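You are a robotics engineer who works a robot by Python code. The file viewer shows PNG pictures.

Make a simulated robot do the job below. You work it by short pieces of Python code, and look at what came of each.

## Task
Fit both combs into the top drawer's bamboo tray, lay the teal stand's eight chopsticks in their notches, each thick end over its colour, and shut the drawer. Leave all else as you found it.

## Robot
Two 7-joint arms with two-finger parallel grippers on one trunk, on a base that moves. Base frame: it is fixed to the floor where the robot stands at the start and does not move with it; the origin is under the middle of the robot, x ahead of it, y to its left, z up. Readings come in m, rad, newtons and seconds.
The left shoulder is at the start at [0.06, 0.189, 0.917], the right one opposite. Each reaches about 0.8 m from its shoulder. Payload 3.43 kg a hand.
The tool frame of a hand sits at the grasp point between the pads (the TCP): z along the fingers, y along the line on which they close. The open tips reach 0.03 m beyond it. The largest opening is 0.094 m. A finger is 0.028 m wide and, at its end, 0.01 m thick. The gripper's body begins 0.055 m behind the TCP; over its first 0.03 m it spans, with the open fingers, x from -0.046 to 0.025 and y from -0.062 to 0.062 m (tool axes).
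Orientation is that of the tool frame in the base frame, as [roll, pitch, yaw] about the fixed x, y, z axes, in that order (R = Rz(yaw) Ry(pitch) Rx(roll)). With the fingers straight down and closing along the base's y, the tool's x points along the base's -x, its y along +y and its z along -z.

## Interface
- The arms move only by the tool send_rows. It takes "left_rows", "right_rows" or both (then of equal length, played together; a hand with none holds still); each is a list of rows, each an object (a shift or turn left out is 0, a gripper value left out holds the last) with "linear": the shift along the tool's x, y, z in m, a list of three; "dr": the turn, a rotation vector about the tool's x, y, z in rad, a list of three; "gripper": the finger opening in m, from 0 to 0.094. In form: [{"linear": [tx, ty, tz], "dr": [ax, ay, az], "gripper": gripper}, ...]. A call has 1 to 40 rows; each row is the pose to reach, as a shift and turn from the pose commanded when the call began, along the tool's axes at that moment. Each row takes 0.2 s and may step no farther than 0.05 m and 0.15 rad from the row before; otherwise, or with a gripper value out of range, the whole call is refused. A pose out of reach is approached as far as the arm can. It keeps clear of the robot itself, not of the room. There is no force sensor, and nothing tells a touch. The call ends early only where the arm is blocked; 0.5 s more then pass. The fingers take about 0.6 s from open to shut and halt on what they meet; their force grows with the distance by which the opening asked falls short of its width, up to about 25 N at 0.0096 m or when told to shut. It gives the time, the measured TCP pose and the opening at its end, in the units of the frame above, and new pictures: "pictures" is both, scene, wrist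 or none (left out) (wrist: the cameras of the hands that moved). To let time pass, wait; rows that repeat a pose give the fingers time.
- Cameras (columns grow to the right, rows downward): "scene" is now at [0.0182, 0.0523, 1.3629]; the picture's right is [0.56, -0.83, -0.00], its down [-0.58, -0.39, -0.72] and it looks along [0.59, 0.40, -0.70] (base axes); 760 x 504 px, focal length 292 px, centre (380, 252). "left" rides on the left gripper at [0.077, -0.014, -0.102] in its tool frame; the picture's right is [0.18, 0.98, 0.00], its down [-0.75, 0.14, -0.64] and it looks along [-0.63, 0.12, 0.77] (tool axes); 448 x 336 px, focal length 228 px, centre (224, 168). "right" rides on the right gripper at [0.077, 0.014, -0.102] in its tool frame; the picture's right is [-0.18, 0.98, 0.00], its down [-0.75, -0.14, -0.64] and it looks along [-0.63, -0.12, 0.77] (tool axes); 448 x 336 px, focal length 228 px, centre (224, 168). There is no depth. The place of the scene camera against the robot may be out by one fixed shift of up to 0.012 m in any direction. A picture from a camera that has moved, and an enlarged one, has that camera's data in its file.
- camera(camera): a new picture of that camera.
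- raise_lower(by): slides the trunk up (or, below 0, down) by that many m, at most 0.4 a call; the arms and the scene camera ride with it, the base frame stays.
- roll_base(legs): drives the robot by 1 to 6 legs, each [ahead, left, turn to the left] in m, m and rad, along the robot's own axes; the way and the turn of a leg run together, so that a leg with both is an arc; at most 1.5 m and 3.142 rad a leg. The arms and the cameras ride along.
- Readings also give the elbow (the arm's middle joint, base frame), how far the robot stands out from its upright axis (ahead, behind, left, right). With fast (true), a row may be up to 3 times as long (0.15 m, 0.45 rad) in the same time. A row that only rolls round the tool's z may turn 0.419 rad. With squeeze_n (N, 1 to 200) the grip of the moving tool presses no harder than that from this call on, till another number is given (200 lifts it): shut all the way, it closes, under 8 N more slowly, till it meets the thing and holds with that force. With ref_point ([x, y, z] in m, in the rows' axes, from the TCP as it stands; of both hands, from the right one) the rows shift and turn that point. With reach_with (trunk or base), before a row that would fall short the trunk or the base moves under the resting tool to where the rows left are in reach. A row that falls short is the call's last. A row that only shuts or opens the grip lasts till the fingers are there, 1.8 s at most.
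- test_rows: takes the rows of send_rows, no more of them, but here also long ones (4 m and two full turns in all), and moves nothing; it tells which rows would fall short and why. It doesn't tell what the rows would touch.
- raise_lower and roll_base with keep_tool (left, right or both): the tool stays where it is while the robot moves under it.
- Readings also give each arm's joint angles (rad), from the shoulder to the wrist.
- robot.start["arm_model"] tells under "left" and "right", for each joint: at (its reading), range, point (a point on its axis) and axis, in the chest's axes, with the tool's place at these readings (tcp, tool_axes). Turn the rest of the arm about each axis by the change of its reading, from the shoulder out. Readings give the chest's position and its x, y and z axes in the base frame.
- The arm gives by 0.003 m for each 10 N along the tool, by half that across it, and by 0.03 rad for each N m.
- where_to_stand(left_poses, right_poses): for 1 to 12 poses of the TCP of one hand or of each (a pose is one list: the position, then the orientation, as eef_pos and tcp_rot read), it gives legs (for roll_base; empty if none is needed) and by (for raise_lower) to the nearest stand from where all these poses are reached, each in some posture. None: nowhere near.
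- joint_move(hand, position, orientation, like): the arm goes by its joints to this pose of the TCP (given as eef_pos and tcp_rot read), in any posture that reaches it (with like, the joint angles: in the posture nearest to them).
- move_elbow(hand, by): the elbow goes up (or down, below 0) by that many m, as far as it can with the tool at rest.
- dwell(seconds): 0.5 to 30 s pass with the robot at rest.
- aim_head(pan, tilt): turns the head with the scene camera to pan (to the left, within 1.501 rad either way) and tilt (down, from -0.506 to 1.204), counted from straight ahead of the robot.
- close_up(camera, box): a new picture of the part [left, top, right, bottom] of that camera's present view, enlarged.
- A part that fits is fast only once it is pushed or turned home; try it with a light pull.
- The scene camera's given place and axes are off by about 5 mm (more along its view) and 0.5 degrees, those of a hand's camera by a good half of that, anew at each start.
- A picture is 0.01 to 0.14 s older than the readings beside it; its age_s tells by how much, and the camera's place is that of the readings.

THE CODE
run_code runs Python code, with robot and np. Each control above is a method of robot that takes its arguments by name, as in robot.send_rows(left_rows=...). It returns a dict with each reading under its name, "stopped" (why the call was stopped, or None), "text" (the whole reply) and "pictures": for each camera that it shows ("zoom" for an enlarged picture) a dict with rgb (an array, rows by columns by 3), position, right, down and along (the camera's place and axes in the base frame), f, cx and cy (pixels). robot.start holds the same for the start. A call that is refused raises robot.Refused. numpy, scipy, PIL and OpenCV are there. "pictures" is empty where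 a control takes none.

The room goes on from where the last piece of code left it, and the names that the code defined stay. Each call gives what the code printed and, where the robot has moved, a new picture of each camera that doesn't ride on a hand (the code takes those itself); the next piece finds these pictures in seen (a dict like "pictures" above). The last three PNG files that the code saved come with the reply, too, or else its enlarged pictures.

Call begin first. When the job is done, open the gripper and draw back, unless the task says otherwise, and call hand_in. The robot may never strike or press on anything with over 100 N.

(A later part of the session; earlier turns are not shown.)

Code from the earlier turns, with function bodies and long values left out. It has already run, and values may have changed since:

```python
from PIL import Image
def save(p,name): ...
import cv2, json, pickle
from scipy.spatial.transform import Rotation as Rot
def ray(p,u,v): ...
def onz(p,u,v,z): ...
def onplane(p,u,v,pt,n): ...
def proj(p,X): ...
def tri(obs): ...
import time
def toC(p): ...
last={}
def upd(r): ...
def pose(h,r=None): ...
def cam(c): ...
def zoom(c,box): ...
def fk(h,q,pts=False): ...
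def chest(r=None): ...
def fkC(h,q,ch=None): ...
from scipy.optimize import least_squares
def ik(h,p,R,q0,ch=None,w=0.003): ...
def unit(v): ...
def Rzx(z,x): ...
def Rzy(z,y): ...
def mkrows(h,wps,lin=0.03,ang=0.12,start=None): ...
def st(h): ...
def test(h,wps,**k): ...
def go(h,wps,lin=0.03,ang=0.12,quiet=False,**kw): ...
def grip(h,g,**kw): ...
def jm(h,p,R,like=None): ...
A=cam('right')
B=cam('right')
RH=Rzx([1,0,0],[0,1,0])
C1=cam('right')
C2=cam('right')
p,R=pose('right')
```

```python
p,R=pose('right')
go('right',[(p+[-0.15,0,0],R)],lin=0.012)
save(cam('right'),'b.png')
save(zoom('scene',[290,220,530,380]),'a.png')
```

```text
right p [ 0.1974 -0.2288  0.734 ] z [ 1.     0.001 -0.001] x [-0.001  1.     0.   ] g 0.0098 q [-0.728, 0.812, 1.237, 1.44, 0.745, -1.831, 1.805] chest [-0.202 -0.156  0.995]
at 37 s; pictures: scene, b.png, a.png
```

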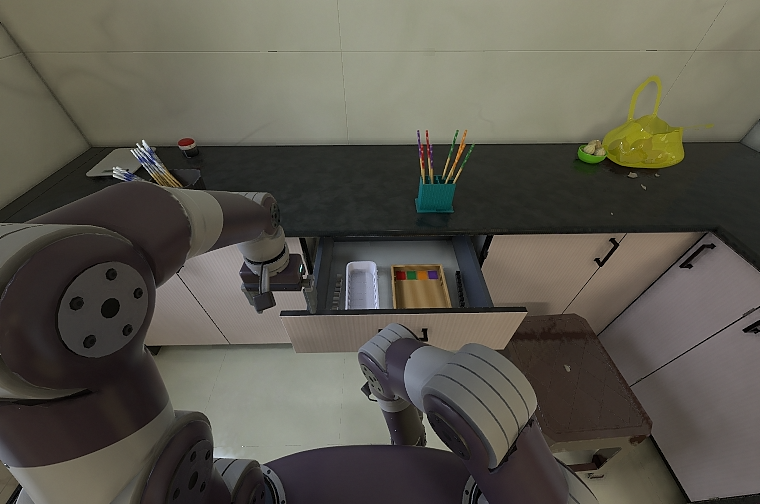

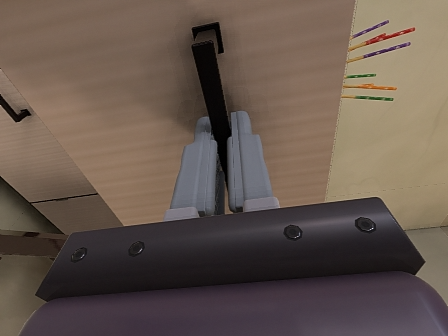

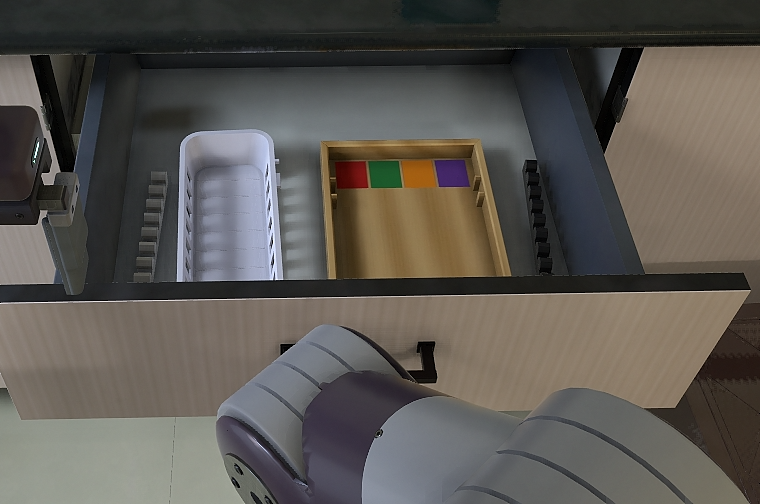

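```python
r=upd(robot.roll_base(legs=[[-0.09,0,0]],keep_tool='right'));print(r['stopped']);st('right')
for i in range(2):
    p,R=pose('right')
    go('right',[(p+[-0.025,0,0],R)],lin=0.008)
save(cam('right'),'b.png')
save(zoom('scene',[290,200,530,360]),'a.png')
```

```text
None
right p [ 0.1976 -0.2289  0.734 ] z [1.    0.011 0.001] x [-0.011  1.     0.001] g 0.0098 q [-0.483, 0.862, 1.089, 1.319, 0.463, -1.688, 1.628] chest [-0.292 -0.157  0.996]
right p [ 0.1738 -0.2289  0.7347] z [1.    0.008 0.001] x [-0.008  1.    -0.001] g 0.0098 q [-0.531, 0.841, 1.134, 1.356, 0.517, -1.737, 1.665] chest [-0.291 -0.157  0.996]
right p [ 0.147  -0.228   0.7334] z [ 1.     0.008 -0.001] x [-0.008  1.    -0.001] g 0.0098 q [-0.588, 0.822, 1.182, 1.391, 0.581, -1.784, 1.709] chest [-0.291 -0.156  0.996]
at 42 s; pictures: scene, b.png, a.png
```

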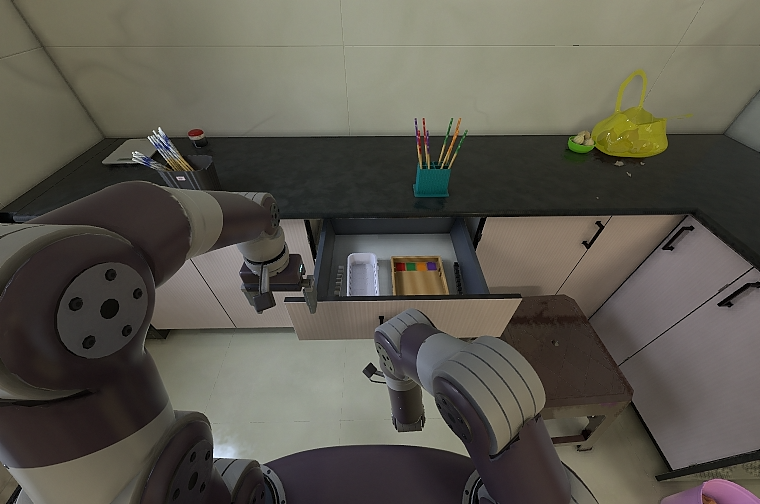

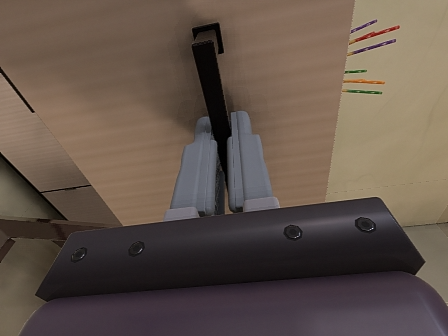

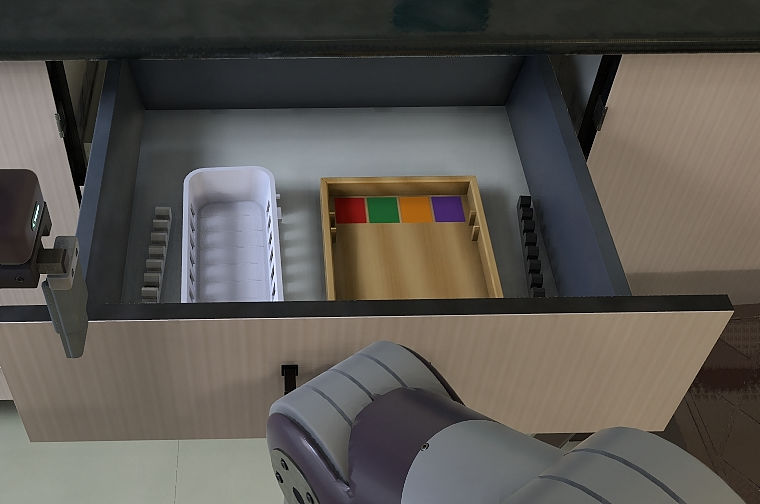

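```python
Z7=zoom('scene',[290,200,530,360])
for nm,uv,z in [('back floor',(330,107),0.63),('tray far',(400,178),0.67),('tray FL',(321,178),0.67),('tray FR',(476,176),0.67),('slot',(334,222),0.66),('comb far',(162,208),0.655),('comb2 far',(524,196),0.655),('front top',(400,300),0.825),('counter edge',(400,45),0.85)]:
    print(nm,onz(Z7,*uv,z))
```

```text
back floor [ 0.6304 -0.2276  0.63  ]
tray far [ 0.4644 -0.2986  0.67  ]
tray FL [ 0.4657 -0.2079  0.67  ]
tray FR [ 0.4664 -0.3863  0.67  ]
slot [ 0.4077 -0.2202  0.66  ]
comb far [ 0.4355 -0.0265  0.655 ]
comb2 far [ 0.4482 -0.441   0.655 ]
front top [ 0.1824 -0.256   0.825 ]
counter edge [ 0.4815 -0.2841  0.85  ]
at 42 s; pictures: 060_zoom.png
```

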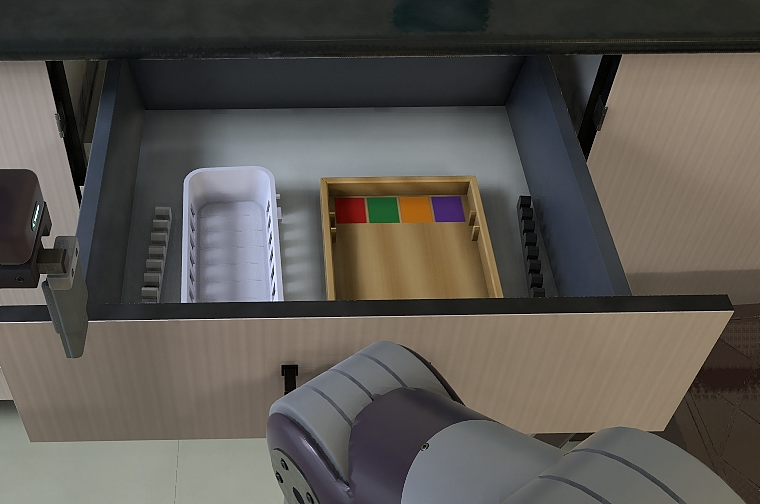

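```python
n0=fkC('right',last['right_joint angles'])[0][0];ref=cam('right')['rgb'].astype(float)
for i in range(4):
    r=upd(robot.send_rows(right_rows=[{'linear':[0,0,-0.004]},{'linear':[0,0,-0.008]}]))
    n=fkC('right',last['right_joint angles'])[0][0];P=cam('right')
    d=np.abs(P['rgb'].astype(float)-ref)[10:120,180:240].mean()
    print(i,round(n0-n,4),pose('right')[0],r['stopped'],round(d,2))
    if n0-n<0.008*(i+1)-0.003 or d>4: break
save(P,'b.png')
```

```text
0 0.0082 [ 0.1397 -0.229   0.734 ] None 7.49
at 42 s; pictures: scene, b.png
```

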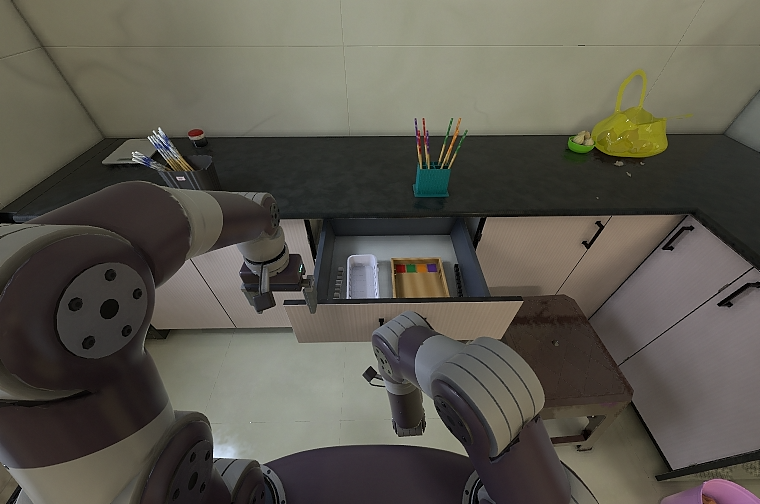

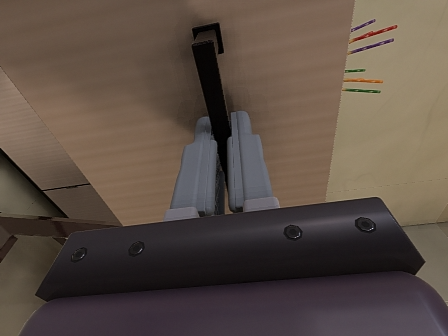

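```python
def hmask(P):
    g=P['rgb'].astype(float).mean(2)[10:110,180:240];return g<0.45*np.median(g)
m0=hmask(P);n0=fkC('right',last['right_joint angles'])[0][0]
for i in range(4):
    r=upd(robot.send_rows(right_rows=[{'linear':[0,0,-0.004]},{'linear':[0,0,-0.008]}]))
    n=fkC('right',last['right_joint angles'])[0][0];P=cam('right')
    d=(hmask(P)^m0).sum()
    print(i,round(n0-n,4),pose('right')[0],r['stopped'],d,m0.sum())
    if n0-n<0.008*(i+1)-0.003 or d>80: break
save(P,'b.png')
```

```text
0 0.0086 [ 0.1319 -0.2299  0.7344] None 34 1735
1 0.0171 [ 0.1222 -0.2285  0.7353] None 22 1735
2 0.0248 [ 0.1147 -0.2287  0.7349] None 34 1735
3 0.0319 [ 0.1076 -0.2286  0.7346] None 42 1735
at 46 s; pictures: scene, b.png
```

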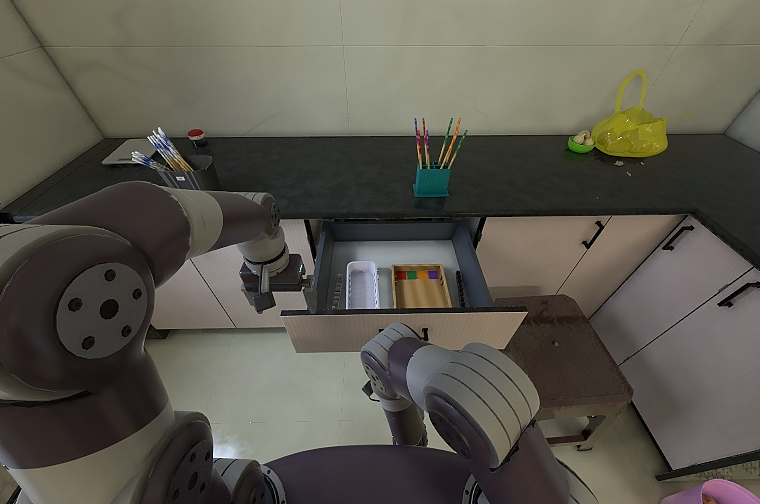

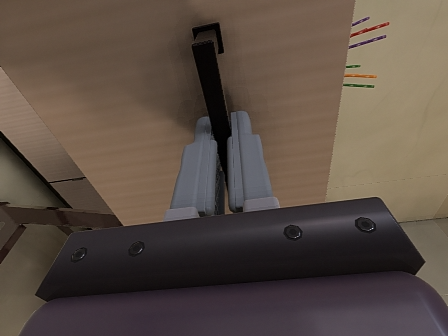

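```python
grip('right',0.04)
p,R=pose('right')
go('right',[(p+[-0.035,0,0],R)],lin=0.012)
RD=Rzx([0,0,-1],[-1,0,0])
p,R=pose('right')
R1=Rzx([1,0,-0.6],[0,1,0])
test('right',[(p+[0,-0.05,0.08],R1),(p+[0,-0.1,0.2],Rzx([1,0,-1],[0,1,0])),([0.15,-0.35,0.97],RD)])
```

```text
right grip 0.0399 None
right p [ 0.0728 -0.231   0.7327] z [ 1.     0.009 -0.   ] x [-0.009  1.    -0.003] g 0.0399 q [-0.853, 1.23, 0.641, 1.93, 0.946, -1.997, 2.089] chest [-0.291 -0.155  0.994]
right hand would fall short: row 1, 2, 3, 4, 5, 6, 7, 8, 9, 10 (row 1: the arm would meet the robot's body; short by 0.048 m and 0.279 rad; the last pose is in reach with the trunk moved by 0.05 m; with reach_with the robot looks for a place from which the rows are in reach)
at 49 s; pictures: scene
```

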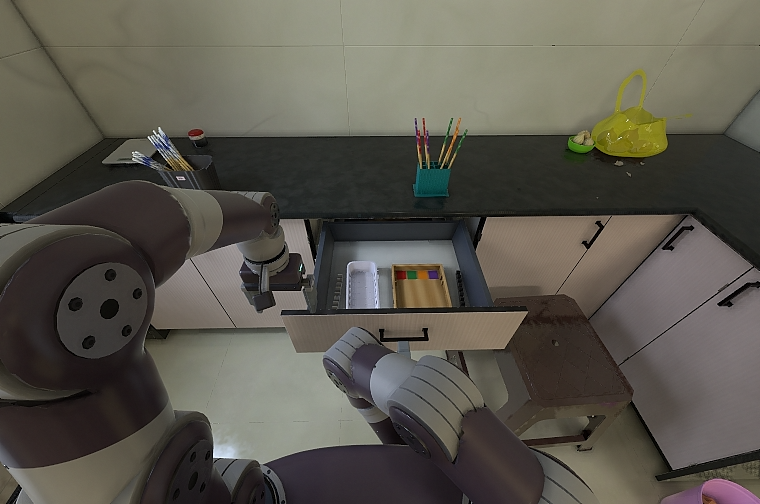

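```python
upd(robot.raise_lower(by=0.22));st('right');st('left')
p,R=pose('right')
W=[(p+[0.1,-0.03,0],R),([0.2,-0.33,0.97],Rzx([1,0,-1],[0,1,0])),([0.2,-0.36,0.97],RD)]
test('right',W)
```

```text
right p [ 0.0733 -0.2295  0.9514] z [ 1.     0.009 -0.   ] x [-0.009  1.    -0.003] g 0.0399 q [-0.855, 1.225, 0.642, 1.934, 0.948, -1.998, 2.091] chest [-0.291 -0.155  1.214]
left p [0.0828 0.0169 1.1936] z [-0.002 -0.    -1.   ] x [-1.     0.014  0.002] g 0.0941 q [-0.04, 0.12, -0.01, 2.066, 0.0, 0.967, 0.04] chest [-0.291 -0.155  1.214]
right hand would fall short: row 11 (row 11: joint 3, 5, 7 at its end (1 is at the shoulder); short by 0.004 m and 0.279 rad; another posture of the arm reaches the last pose; with reach_with the robot looks for a place from which the rows are in reach)
at 53 s; pictures: scene
```

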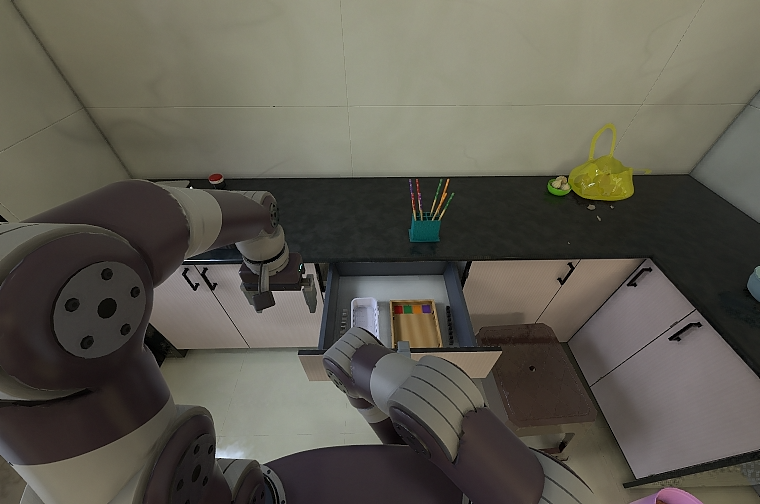

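```python
p,R=pose('right')
go('right',[([0.2,-0.30,1.0],R)])
q,e=ik('right',np.array([0.2,-0.36,1.0]),RD,np.array([0,0.5,0.5,1.5,0,0.6,0]));print(q,e)
jm('right',[0.2,-0.36,1.0],RD,like=q)
save(cam('right'),'b.png')
```

```text
right p [ 0.2007 -0.2994  1.0033] z [1.    0.009 0.002] x [-0.009  1.    -0.003] g 0.0399 q [-0.208, 0.761, 0.935, 1.676, 0.188, -1.801, 1.613] chest [-0.292 -0.155  1.216]
[ 0.0214  0.5809  0.4729  1.4258  0.0002  0.6616 -0.0354] 9.964835272656796e-06
right p [ 0.2    -0.3599  1.0005] z [-0.     0.001 -1.   ] x [-1.    -0.008  0.   ] g 0.0399 q [0.017, 0.604, 0.401, 1.487, 0.002, 0.648, -0.04] chest [-0.292 -0.155  1.216]
at 57 s; pictures: scene, b.png
```

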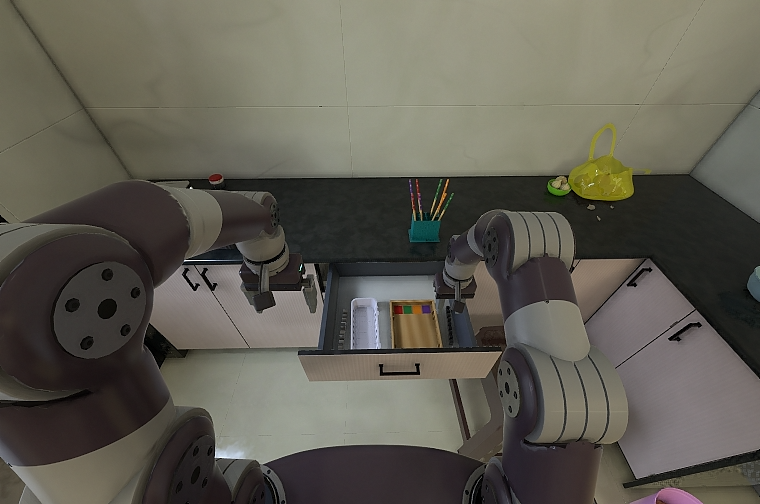

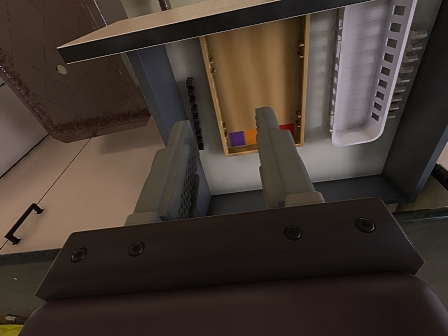

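```python
r=upd(robot.roll_base(legs=[[0.17,0,0]]));print(r['stopped'],r['stands out']);st('right');st('left')
upd(robot.aim_head(pan=-0.15,tilt=1.0))
```

```text
None [0.544, 0.253, 0.265, 0.256]
right p [ 0.3698 -0.3632  0.9991] z [-0.002 -0.001 -1.   ] x [-1.    -0.006  0.002] g 0.0399 q [0.019, 0.609, 0.401, 1.484, -0.002, 0.648, -0.035] chest [-0.123 -0.159  1.214]
left p [0.2528 0.0125 1.1947] z [-0.003 -0.001 -1.   ] x [-1.     0.013  0.003] g 0.0941 q [-0.042, 0.115, 0.002, 2.059, 0.0, 0.965, 0.042] chest [-0.123 -0.159  1.214]
at 60 s; pictures: scene
```

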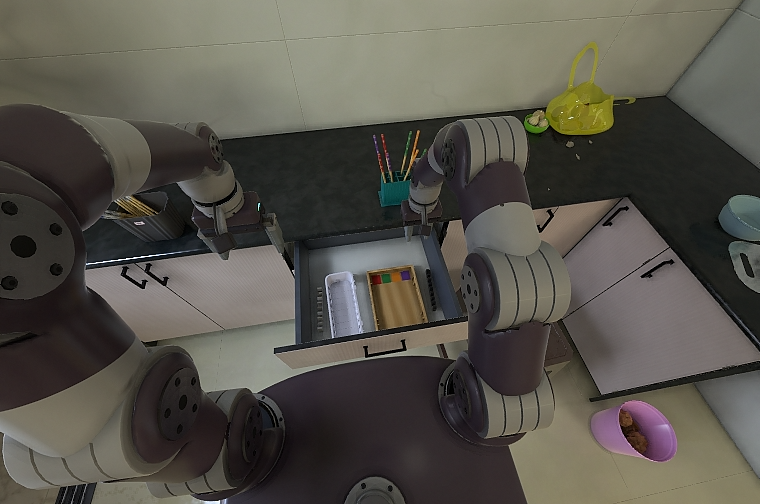

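```python
upd(robot.aim_head(pan=0,tilt=1.0))
Z8=zoom('scene',[340,250,500,356]);save(Z8,'a.png')
go('right',[([0.27,-0.30,0.88],RD,0.094)])
save(cam('right'),'b.png')
```

```text
right p [ 0.2727 -0.3006  0.8803] z [-0.002 -0.002 -1.   ] x [-1.    -0.004  0.002] g 0.0938 q [-0.152, 0.667, 0.649, 1.644, -0.005, 0.182, 0.141] chest [-0.124 -0.158  1.214]
at 63 s; pictures: scene, a.png, b.png
```

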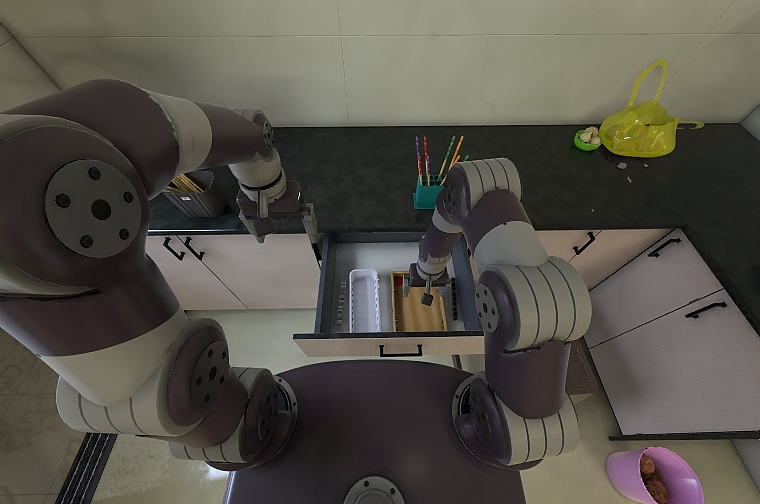

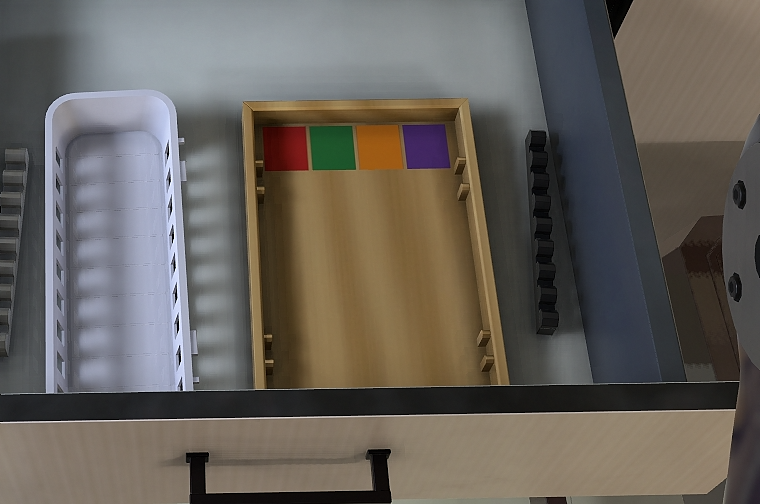

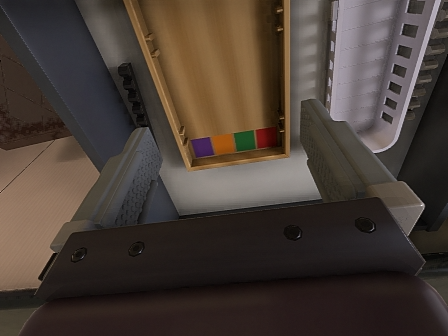

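```python
def hires(c,k=3,box=None):
    W,H=(760,504) if c=='scene' else (448,336)
    x0,y0,x1,y1=box or (0,0,W,H)
    base=cam(c)
    out=np.zeros((int(round((y1-y0)*k)),int(round((x1-x0)*k)),3),np.uint8)
    F=base['f']*k;CX=(base['cx']-x0)*k;CY=(base['cy']-y0)*k
    tw,th=W/k,H/k
    nx=int(np.ceil((x1-x0)/tw-1e-6));ny=int(np.ceil((y1-y0)/th-1e-6))
    for j in range(ny):
        for i in range(nx):
            l=min(x0+i*tw,W-tw);t=min(y0+j*th,H-th)
            z=zoom(c,[l,t,min(W,l+tw),min(H,t+th)])
            s=F/z['f']
            M=np.array([[s,0,CX-z['cx']*s+0.5*(s-1)],[0,s,CY-z['cy']*s+0.5*(s-1)]])
            w=cv2.warpAffine(z['rgb'],M,(out.shape[1],out.shape[0]),flags=cv2.INTER_LINEAR,borderMode=cv2.BORDER_REPLICATE)
            m=cv2.warpAffine(np.ones(z['rgb'].shape[:2],np.uint8),M,(out.shape[1],out.shape[0]),flags=cv2.INTER_NEAREST)>0
            out[m]=w[m]
    P=dict(base);P.update(rgb=out,f=F,cx=CX,cy=CY,cam=c)
    if c!='scene': P['tool']=pose(c);P['q']=last[c+'_joint angles'];P['fk']=fkC(c,P['q'])[:2];P['g']=last[c+'_gripper_width']
    return P
def bright(P,g=0.7):
    Q=dict(P);Q['rgb']=(255*(P['rgb']/255.)**g).astype(np.uint8);return Q
t=time.time();H1=hires('right',3);print(time.time()-t);save(bright(H1),'a.png')
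p,R=H1['tool'];print(R.T@(H1['position']-p),R.T@H1['right'],R.T@H1['down'],R.T@H1['along'])
```

```text
5.057275772094727
[ 0.0759  0.0154 -0.1028] [-0.1853  0.9827  0.0002] [-0.7552 -0.1423 -0.6399] [-0.6288 -0.1187  0.7685]
at 63 s; pictures: a.png
```

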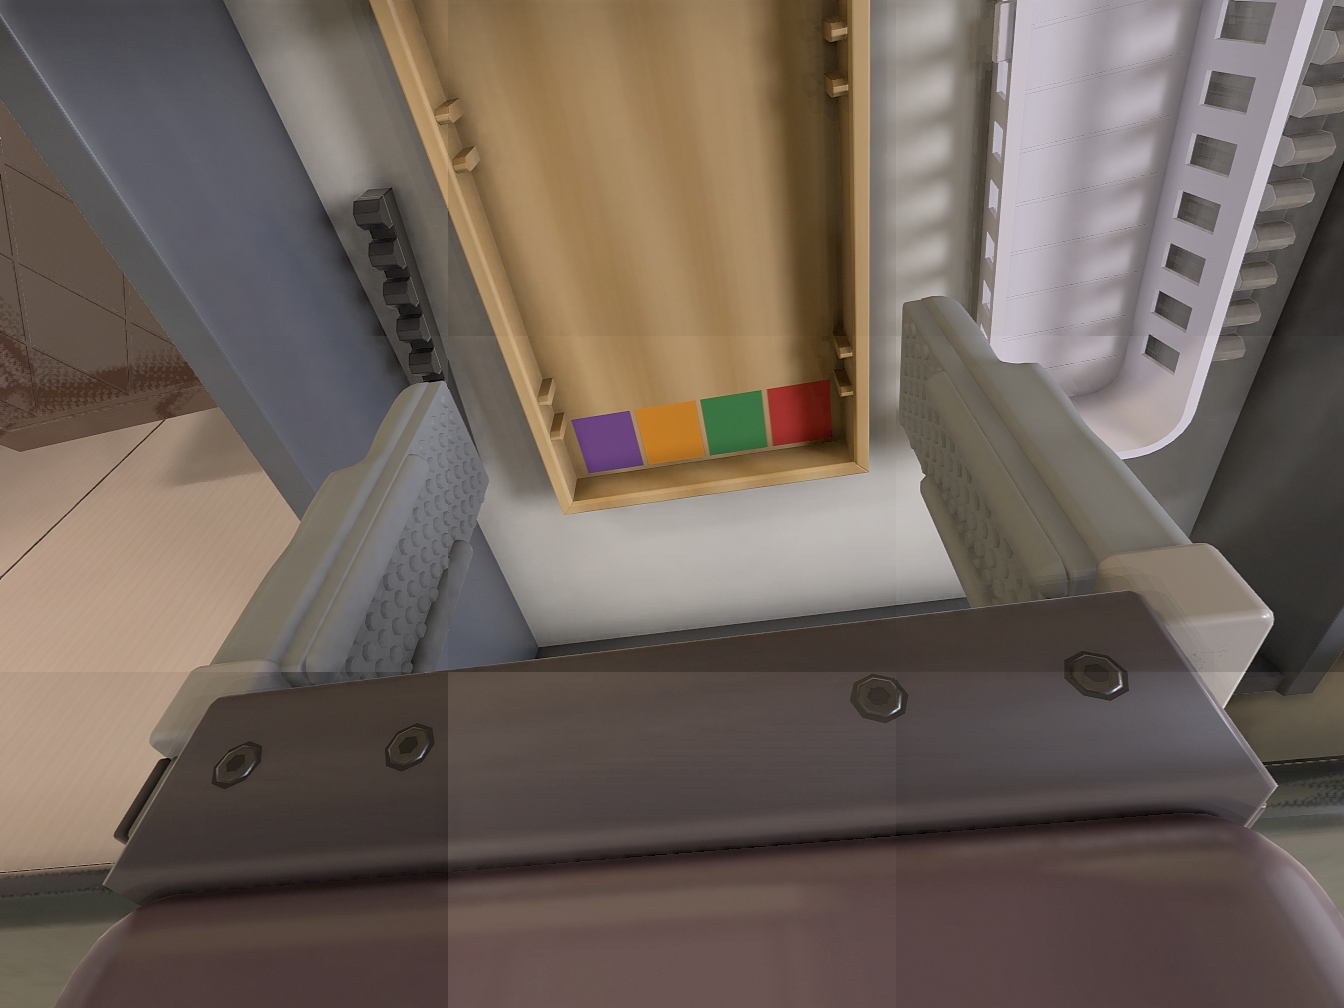

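```python
def Rd(yaw=0,tilt=0,roll=0):
    # fingers down; yaw about vertical (deg); tilt>0: fingers lean toward tool +x (camera side) so the camera looks more straight down
    return Rot.from_euler('z',yaw,degrees=True).as_matrix()@RD@Rot.from_euler('y',tilt,degrees=True).as_matrix()@Rot.from_euler('x',roll,degrees=True).as_matrix()
def look(c,X,half=(56,42),k=4):
    b=cam(c);u,v=proj(b,X);W,H=(760,504) if c=='scene' else (448,336)
    hw,hh=half
    x0=float(np.clip(round(u-hw),0,W-2*hw));y0=float(np.clip(round(v-hh),0,H-2*hh))
    return hires(c,k,(x0,y0,x0+2*hw,y0+2*hh))
PC=np.array([0.395,-0.30,0.64])
VR=[H1]
for p,R in [([0.36,-0.30,0.88],Rd(0,0)),([0.37,-0.33,0.88],Rd(50,0)),([0.38,-0.33,0.88],Rd(90,10)),([0.36,-0.30,0.90],Rd(0,25)),([0.38,-0.26,0.88],Rd(-50,0)),([0.38,-0.26,0.88],Rd(-90,10))]:
    go('right',[(p,R)],ang=0.14,quiet=True)
    P=look('right',PC,(74,56),3);VR.append(P)
    tp,tR=P['tool'];fp,fR=P['fk']
    print(tp,tR.T@(P['position']-tp),fR.T@(P['position']-fp),tR.T@P['along'],fR.T@P['along'])
def sheet(Ps,name,cols=3,g=0.8):
    ims=[bright(P,g)['rgb'] if isinstance(P,dict) else P for P in Ps];h=max(i.shape[0] for i in ims);w=max(i.shape[1] for i in ims)
    rows=-(-len(ims)//cols);o=np.zeros((rows*h,cols*w,3),np.uint8)
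    for k,i in enumerate(ims): o[k//cols*h:k//cols*h+i.shape[0],k%cols*w:k%cols*w+i.shape[1]]=i
    Image.fromarray(o).save(name)
sheet(VR[1:],'a.png')
```

```text
[ 0.3589 -0.2996  0.8819] [ 0.0777  0.0141 -0.1015] [ 0.0766  0.0138 -0.1013] [-0.6308 -0.1174  0.767 ] [-0.63   -0.1188  0.7675]
[ 0.3715 -0.3299  0.8775] [ 0.0771  0.0147 -0.1016] [ 0.0766  0.0133 -0.102 ] [-0.6297 -0.1197  0.7675] [-0.6293 -0.1187  0.768 ]
[ 0.3788 -0.3285  0.8802] [ 0.0789  0.0138 -0.1024] [ 0.078   0.0129 -0.1023] [-0.631 -0.117  0.767] [-0.6314 -0.1166  0.7667]
!! None err [ 0.0067 -0.0124 -0.0082] 0.585
[ 0.3667 -0.3124  0.8918] [ 0.0768  0.0147 -0.1037] [ 0.0769  0.0154 -0.103 ] [-0.6306 -0.119   0.7668] [-0.6294 -0.1175  0.7681]
[ 0.3808 -0.2576  0.8818] [ 0.077   0.0144 -0.1015] [ 0.0776  0.0157 -0.1039] [-0.629  -0.1189  0.7682] [-0.6312 -0.1164  0.7668]
[ 0.3773 -0.2613  0.8795] [ 0.0772  0.0162 -0.1017] [ 0.078   0.0143 -0.1024] [-0.6303 -0.1211  0.7668] [-0.6313 -0.1193  0.7663]
at 75 s; pictures: scene, a.png
```

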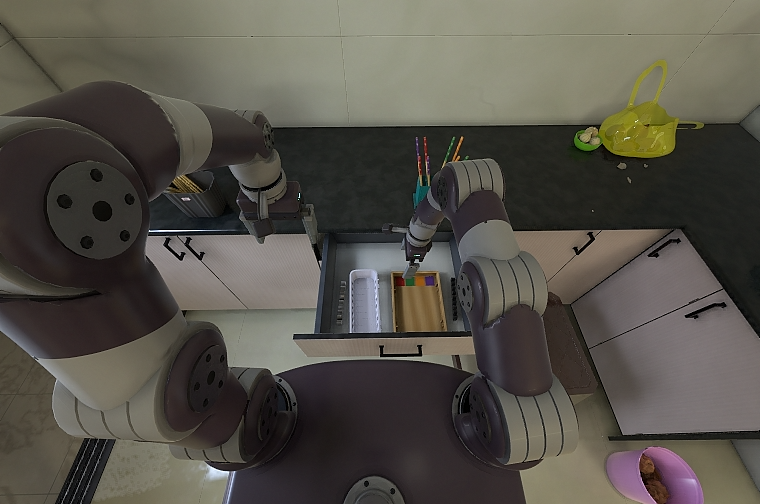

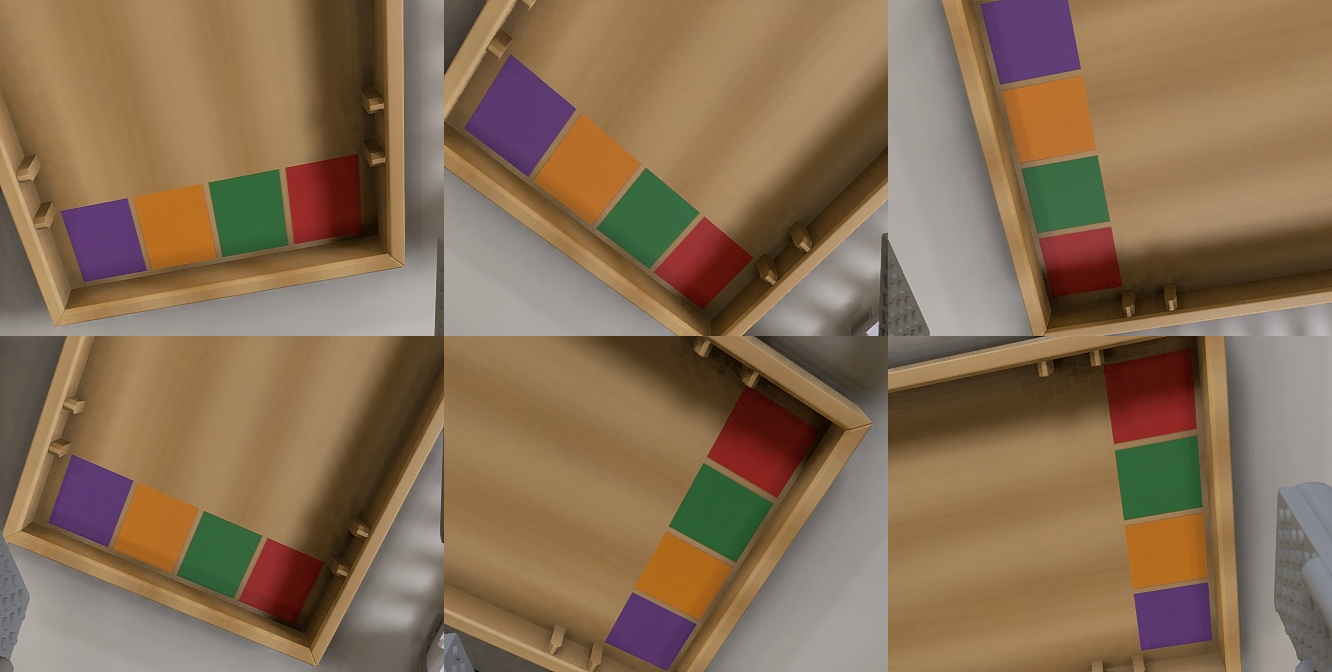

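```python
def cmask(rgb,col):
    hsv=cv2.cvtColor(cv2.GaussianBlur(rgb,(0,0),0.7),cv2.COLOR_RGB2HSV).astype(int);h,s,v=hsv[...,0],hsv[...,1],hsv[...,2]
    if col=='purple': return (h>120)&(h<160)&(s>60)
    if col=='green': return (h>45)&(h<90)&(s>90)
    if col=='red': return ((h<7)|(h>168))&(s>140)
    if col=='orange': return (h>9)&(h<22)&(s>188)
def quad(P,col,near=None):
    m=cmask(P['rgb'],col).astype(np.uint8);m=cv2.morphologyEx(m,cv2.MORPH_OPEN,np.ones((3,3),np.uint8))
    cs,_=cv2.findContours(m,cv2.RETR_EXTERNAL,cv2.CHAIN_APPROX_NONE)
    cs=[c for c in cs if cv2.contourArea(c)>300]
    if not cs: return None
    if near is not None: c=min(cs,key=lambda c:np.linalg.norm(c[:,0].mean(0)-near))
    else: c=max(cs,key=cv2.contourArea)
    pts=c[:,0].astype(float)
    if pts.min()<1 or pts[:,0].max()>m.shape[1]-2 or pts[:,1].max()>m.shape[0]-2: return None
    a=cv2.approxPolyDP(cv2.convexHull(c),0.04*cv2.arcLength(c,True),True)[:,0].astype(float)
    if len(a)!=4: return None
    L=[];ctr=a.mean(0)
    for i in range(4):
        p,q=a[i],a[(i+1)%4];d=unit(q-p);n=np.array([-d[1],d[0]]);s=(pts-p)@d/np.linalg.norm(q-p)
        k=(np.abs((pts-p)@n)<3)&(s>0.12)&(s<0.88)
        if k.sum()<8: return None
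        vx,vy,x0,y0=cv2.fitLine(pts[k].astype(np.float32),cv2.DIST_HUBER,0,0.01,0.01).ravel()
        n=np.array([-vy,vx]);x=np.array([x0,y0]);n=n*np.sign(n@(x-ctr));L.append((n,n@x+0.5))
    return np.array([np.linalg.solve(np.array([L[i-1][0],L[i][0]]),[L[i-1][1],L[i][1]]) for i in range(4)])+0.5
COLS=['red','green','orange','purple']
def patches(P,z=0.64):
    out={}
    for i,col in enumerate(COLS):
        q=quad(P,col,proj(P,[0.395,-0.3+(1.5-i)*0.038,z]))
        if q is None: continue
        X=np.array([onz(P,*u,z) for u in q]);c=X.mean(0)
        for u,x in zip(q,X): out[(col,int(x[0]>c[0]),int(x[1]>c[1]))]=u
    return out
OB=[patches(P) for P in VR];print([len(o) for o in OB])
keys=sorted({k for o in OB for k in o})
for k in keys:
    X,e=tri([(P,*o[k]) for P,o in zip(VR,OB) if k in o]);print(k,X,np.round(e,4))
```

```text
[16, 16, 16, 12, 16, 16, 16]
('green', 0, 0) [ 0.4007 -0.3076  0.6428] [0.001  0.0012 0.0008 0.0009 0.0007 0.0009 0.001 ]
('green', 0, 1) [ 0.4007 -0.2732  0.6428] [0.0008 0.0012 0.0008 0.0009 0.0007 0.0009 0.001 ]
('green', 1, 0) [ 0.4401 -0.3076  0.6427] [0.0008 0.0011 0.0007 0.0009 0.0007 0.001  0.001 ]
('green', 1, 1) [ 0.4403 -0.2732  0.6426] [0.0007 0.0012 0.0006 0.0009 0.0007 0.001  0.0011]
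('orange', 0, 0) [ 0.4    -0.3463  0.6429] [0.0008 0.0012 0.0006 0.0006 0.0007 0.0007 0.0008]
('orange', 0, 1) [ 0.4005 -0.3113  0.6423] [0.0009 0.0012 0.0007 0.0007 0.0007 0.0008 0.0008]
('orange', 1, 0) [ 0.4406 -0.3464  0.6431] [0.0008 0.001  0.0008 0.0013 0.0006 0.0013 0.0009]
('orange', 1, 1) [ 0.4404 -0.3111  0.6425] [0.0011 0.0011 0.0007 0.0013 0.0006 0.0011 0.001 ]
('purple', 0, 0) [ 0.4007 -0.3844  0.6423] [0.0009 0.0012 0.0008 0.0004 0.0008 0.0008]
('purple', 0, 1) [ 0.4008 -0.3497  0.6425] [0.0008 0.0013 0.0007 0.0005 0.0007 0.0009]
('purple', 1, 0) [ 0.4406 -0.3845  0.6422] [0.0009 0.0013 0.0007 0.0005 0.0009 0.0009]
('purple', 1, 1) [ 0.4405 -0.3498  0.6423] [0.0007 0.0013 0.0006 0.0006 0.0007 0.001 ]
('red', 0, 0) [ 0.4003 -0.2697  0.6428] [0.001  0.0011 0.0009 0.0011 0.0007 0.001  0.0011]
('red', 0, 1) [ 0.4006 -0.2345  0.6427] [0.0008 0.0012 0.0006 0.0008 0.0007 0.0009 0.001 ]
('red', 1, 0) [ 0.4405 -0.2697  0.6426] [0.0008 0.0011 0.0007 0.0009 0.0007 0.0009 0.0011]
('red', 1, 1) [ 0.4407 -0.2345  0.6426] [0.0006 0.0013 0.0007 0.0009 0.0009 0.0011 0.0011]
at 75 s; pictures: none, as the robot has not moved
```

```python
def camT(P): return np.array(P['position']),np.c_[P['right'],P['down'],P['along']]
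def ortho(M):
    U,_,V=np.linalg.svd(M);return U@V
def corr(P,x,base=None):
    p,R=base if base is not None else camT(P);R=ortho(R)
    R2=R@Rot.from_rotvec(x[3:6]).as_matrix();Q=dict(P);Q.update(position=p+R@x[:3],right=R2[:,0],down=R2[:,1],along=R2[:,2]);return Q
# nominal mount from the average
MP=np.mean([P['tool'][1].T@(P['position']-P['tool'][0]) for P in VR],0);MR=ortho(np.mean([P['tool'][1].T@camT(P)[1] for P in VR],0));print(MP,MR)
def patchX(k,y):
    i=COLS.index(k[0]);l=np.array([(k[1]-0.5)*y[4],(1.5-i)*y[5]+(k[2]-0.5)*y[6],0]);return y[:3]+Rot.from_euler('z',y[3]).as_matrix()@l
def fit(V,O,src):
    def base(P):
        if src=='cam': return camT(P)
        p,R=P[src];return p+R@MP,R@MR
    def f(x):
        r=[]
        for P,o in zip(V,O):
            Q=corr(P,x[:6],base(P))
            for k,u in o.items(): r+=list(proj(Q,patchX(k,x[6:]))-u)
        return np.r_[r,x[:3]/0.003*0.5,x[3:6]/0.005*0.5]
    s=least_squares(f,np.r_[np.zeros(6),0.42,-0.31,0.642,0,0.04,0.038,0.035],x_scale=0.001)
    print(src,'rms',np.sqrt(np.mean(s.fun[:-6]**2)),s.x);return s.x
for src in('cam','tool','fk'): fit(VR,OB,src)
```

```text
[ 0.0772  0.0148 -0.1022] [[-0.1848 -0.7542 -0.6301]
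 [ 0.9828 -0.1415 -0.1188]
 [ 0.0005 -0.6412  0.7674]]
cam rms 0.8521560095971601 [ 0.0028 -0.0015  0.0045  0.0022 -0.0084 -0.0039  0.4203 -0.31    0.6395 -0.0008  0.0397  0.0381  0.0347]
tool rms 1.0631377486532576 [-0.0005 -0.0002 -0.0017  0.0002  0.0011 -0.0068  0.4203 -0.31    0.6407  0.0054  0.0403  0.0388  0.0352]
fk rms 1.1405225000895236 [-0.0001 -0.0059  0.0089 -0.0093  0.0012 -0.0085  0.419  -0.3095  0.6435  0.008   0.0388  0.0372  0.0338]
at 75 s; pictures: none, as the robot has not moved
```

```python
go('right',[([0.33,-0.38,0.86],Rd(-90,10))],quiet=True)
K1=hires('right',4,(112,0,336,168));save(bright(K1,0.55),'a.png')
go('right',[([0.30,-0.36,0.78],Rd(-90,0))],lin=0.02)
K2=hires('right',4,(56,0,392,168));save(bright(K2,0.55),'b.png')
```

```text
right p [ 0.2986 -0.3585  0.7788] z [ 0.007  0.001 -1.   ] x [-0.005  1.     0.001] g 0.0938 q [0.017, 1.281, 0.122, 1.682, 0.01, 0.047, 1.527] chest [-0.122 -0.159  1.215]
at 77 s; pictures: scene, a.png, b.png
```

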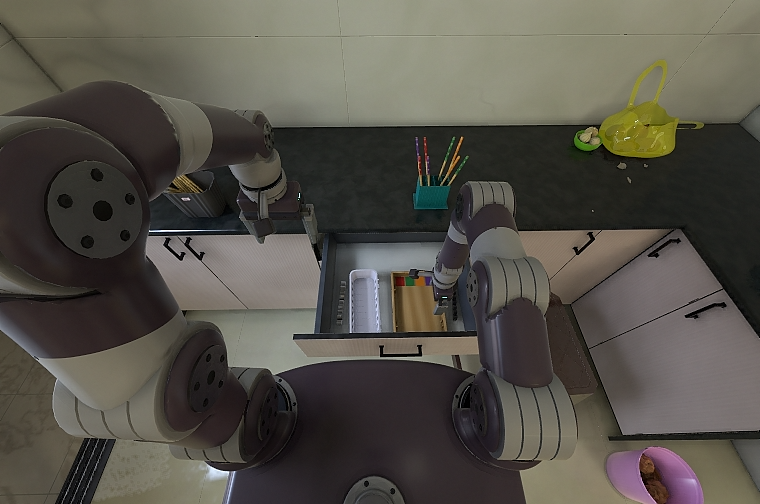

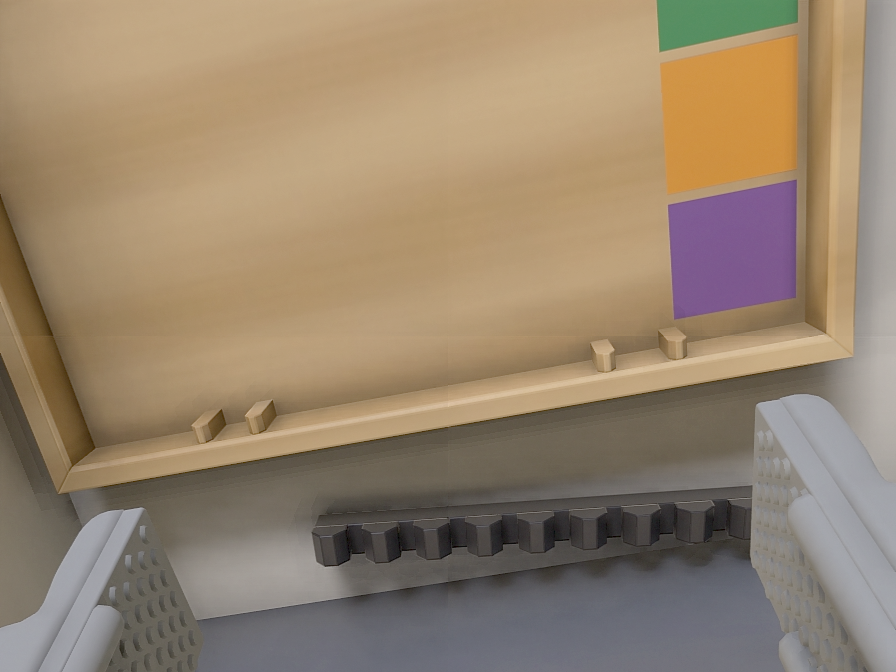

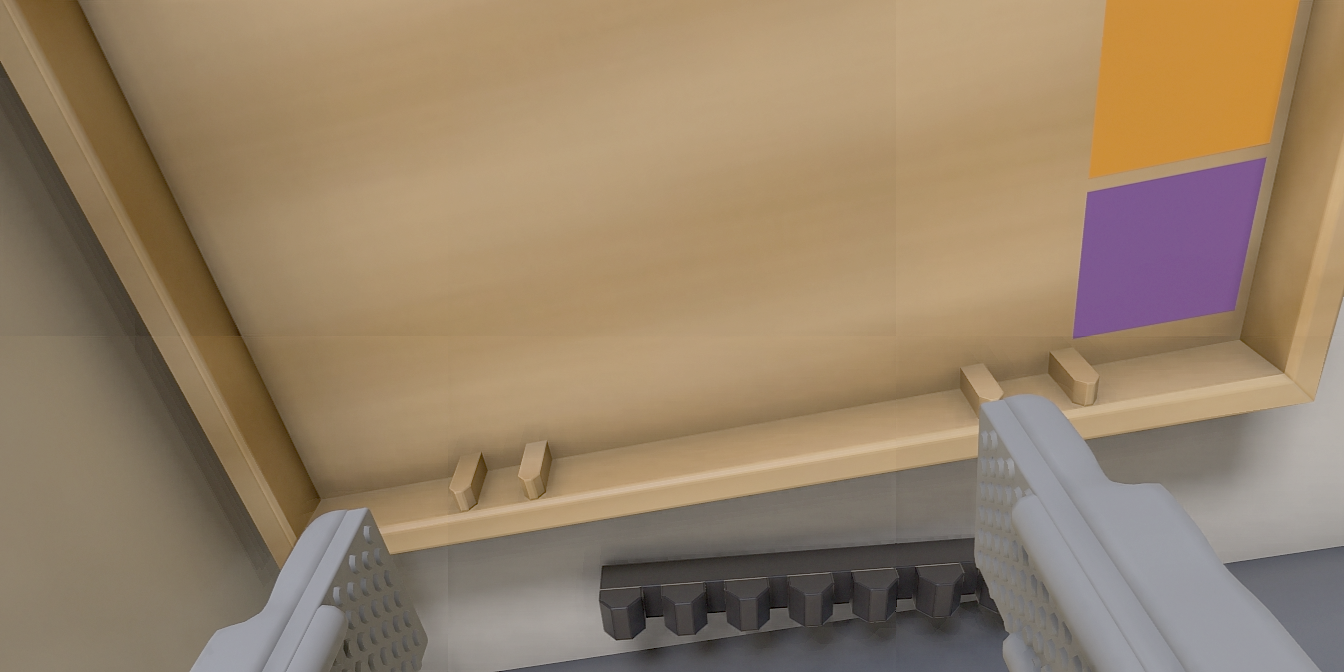

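```python
G={}
G[0.094]=hires('right',4,(0,84,448,294))
for g in (0.05,0.016,0.0):
    grip('right',g);G[g]=hires('right',4,(112,84,336,252))
save(bright(G[0.094],0.7),'a.png');sheet([G[0.05],G[0.016]],'b.png',2,0.7);save(bright(G[0.0],0.7),'c.png')
```

```text
right grip 0.0501 None
right grip 0.0159 None
right grip 0.0 None
at 79 s; pictures: scene, a.png, b.png, c.png
```

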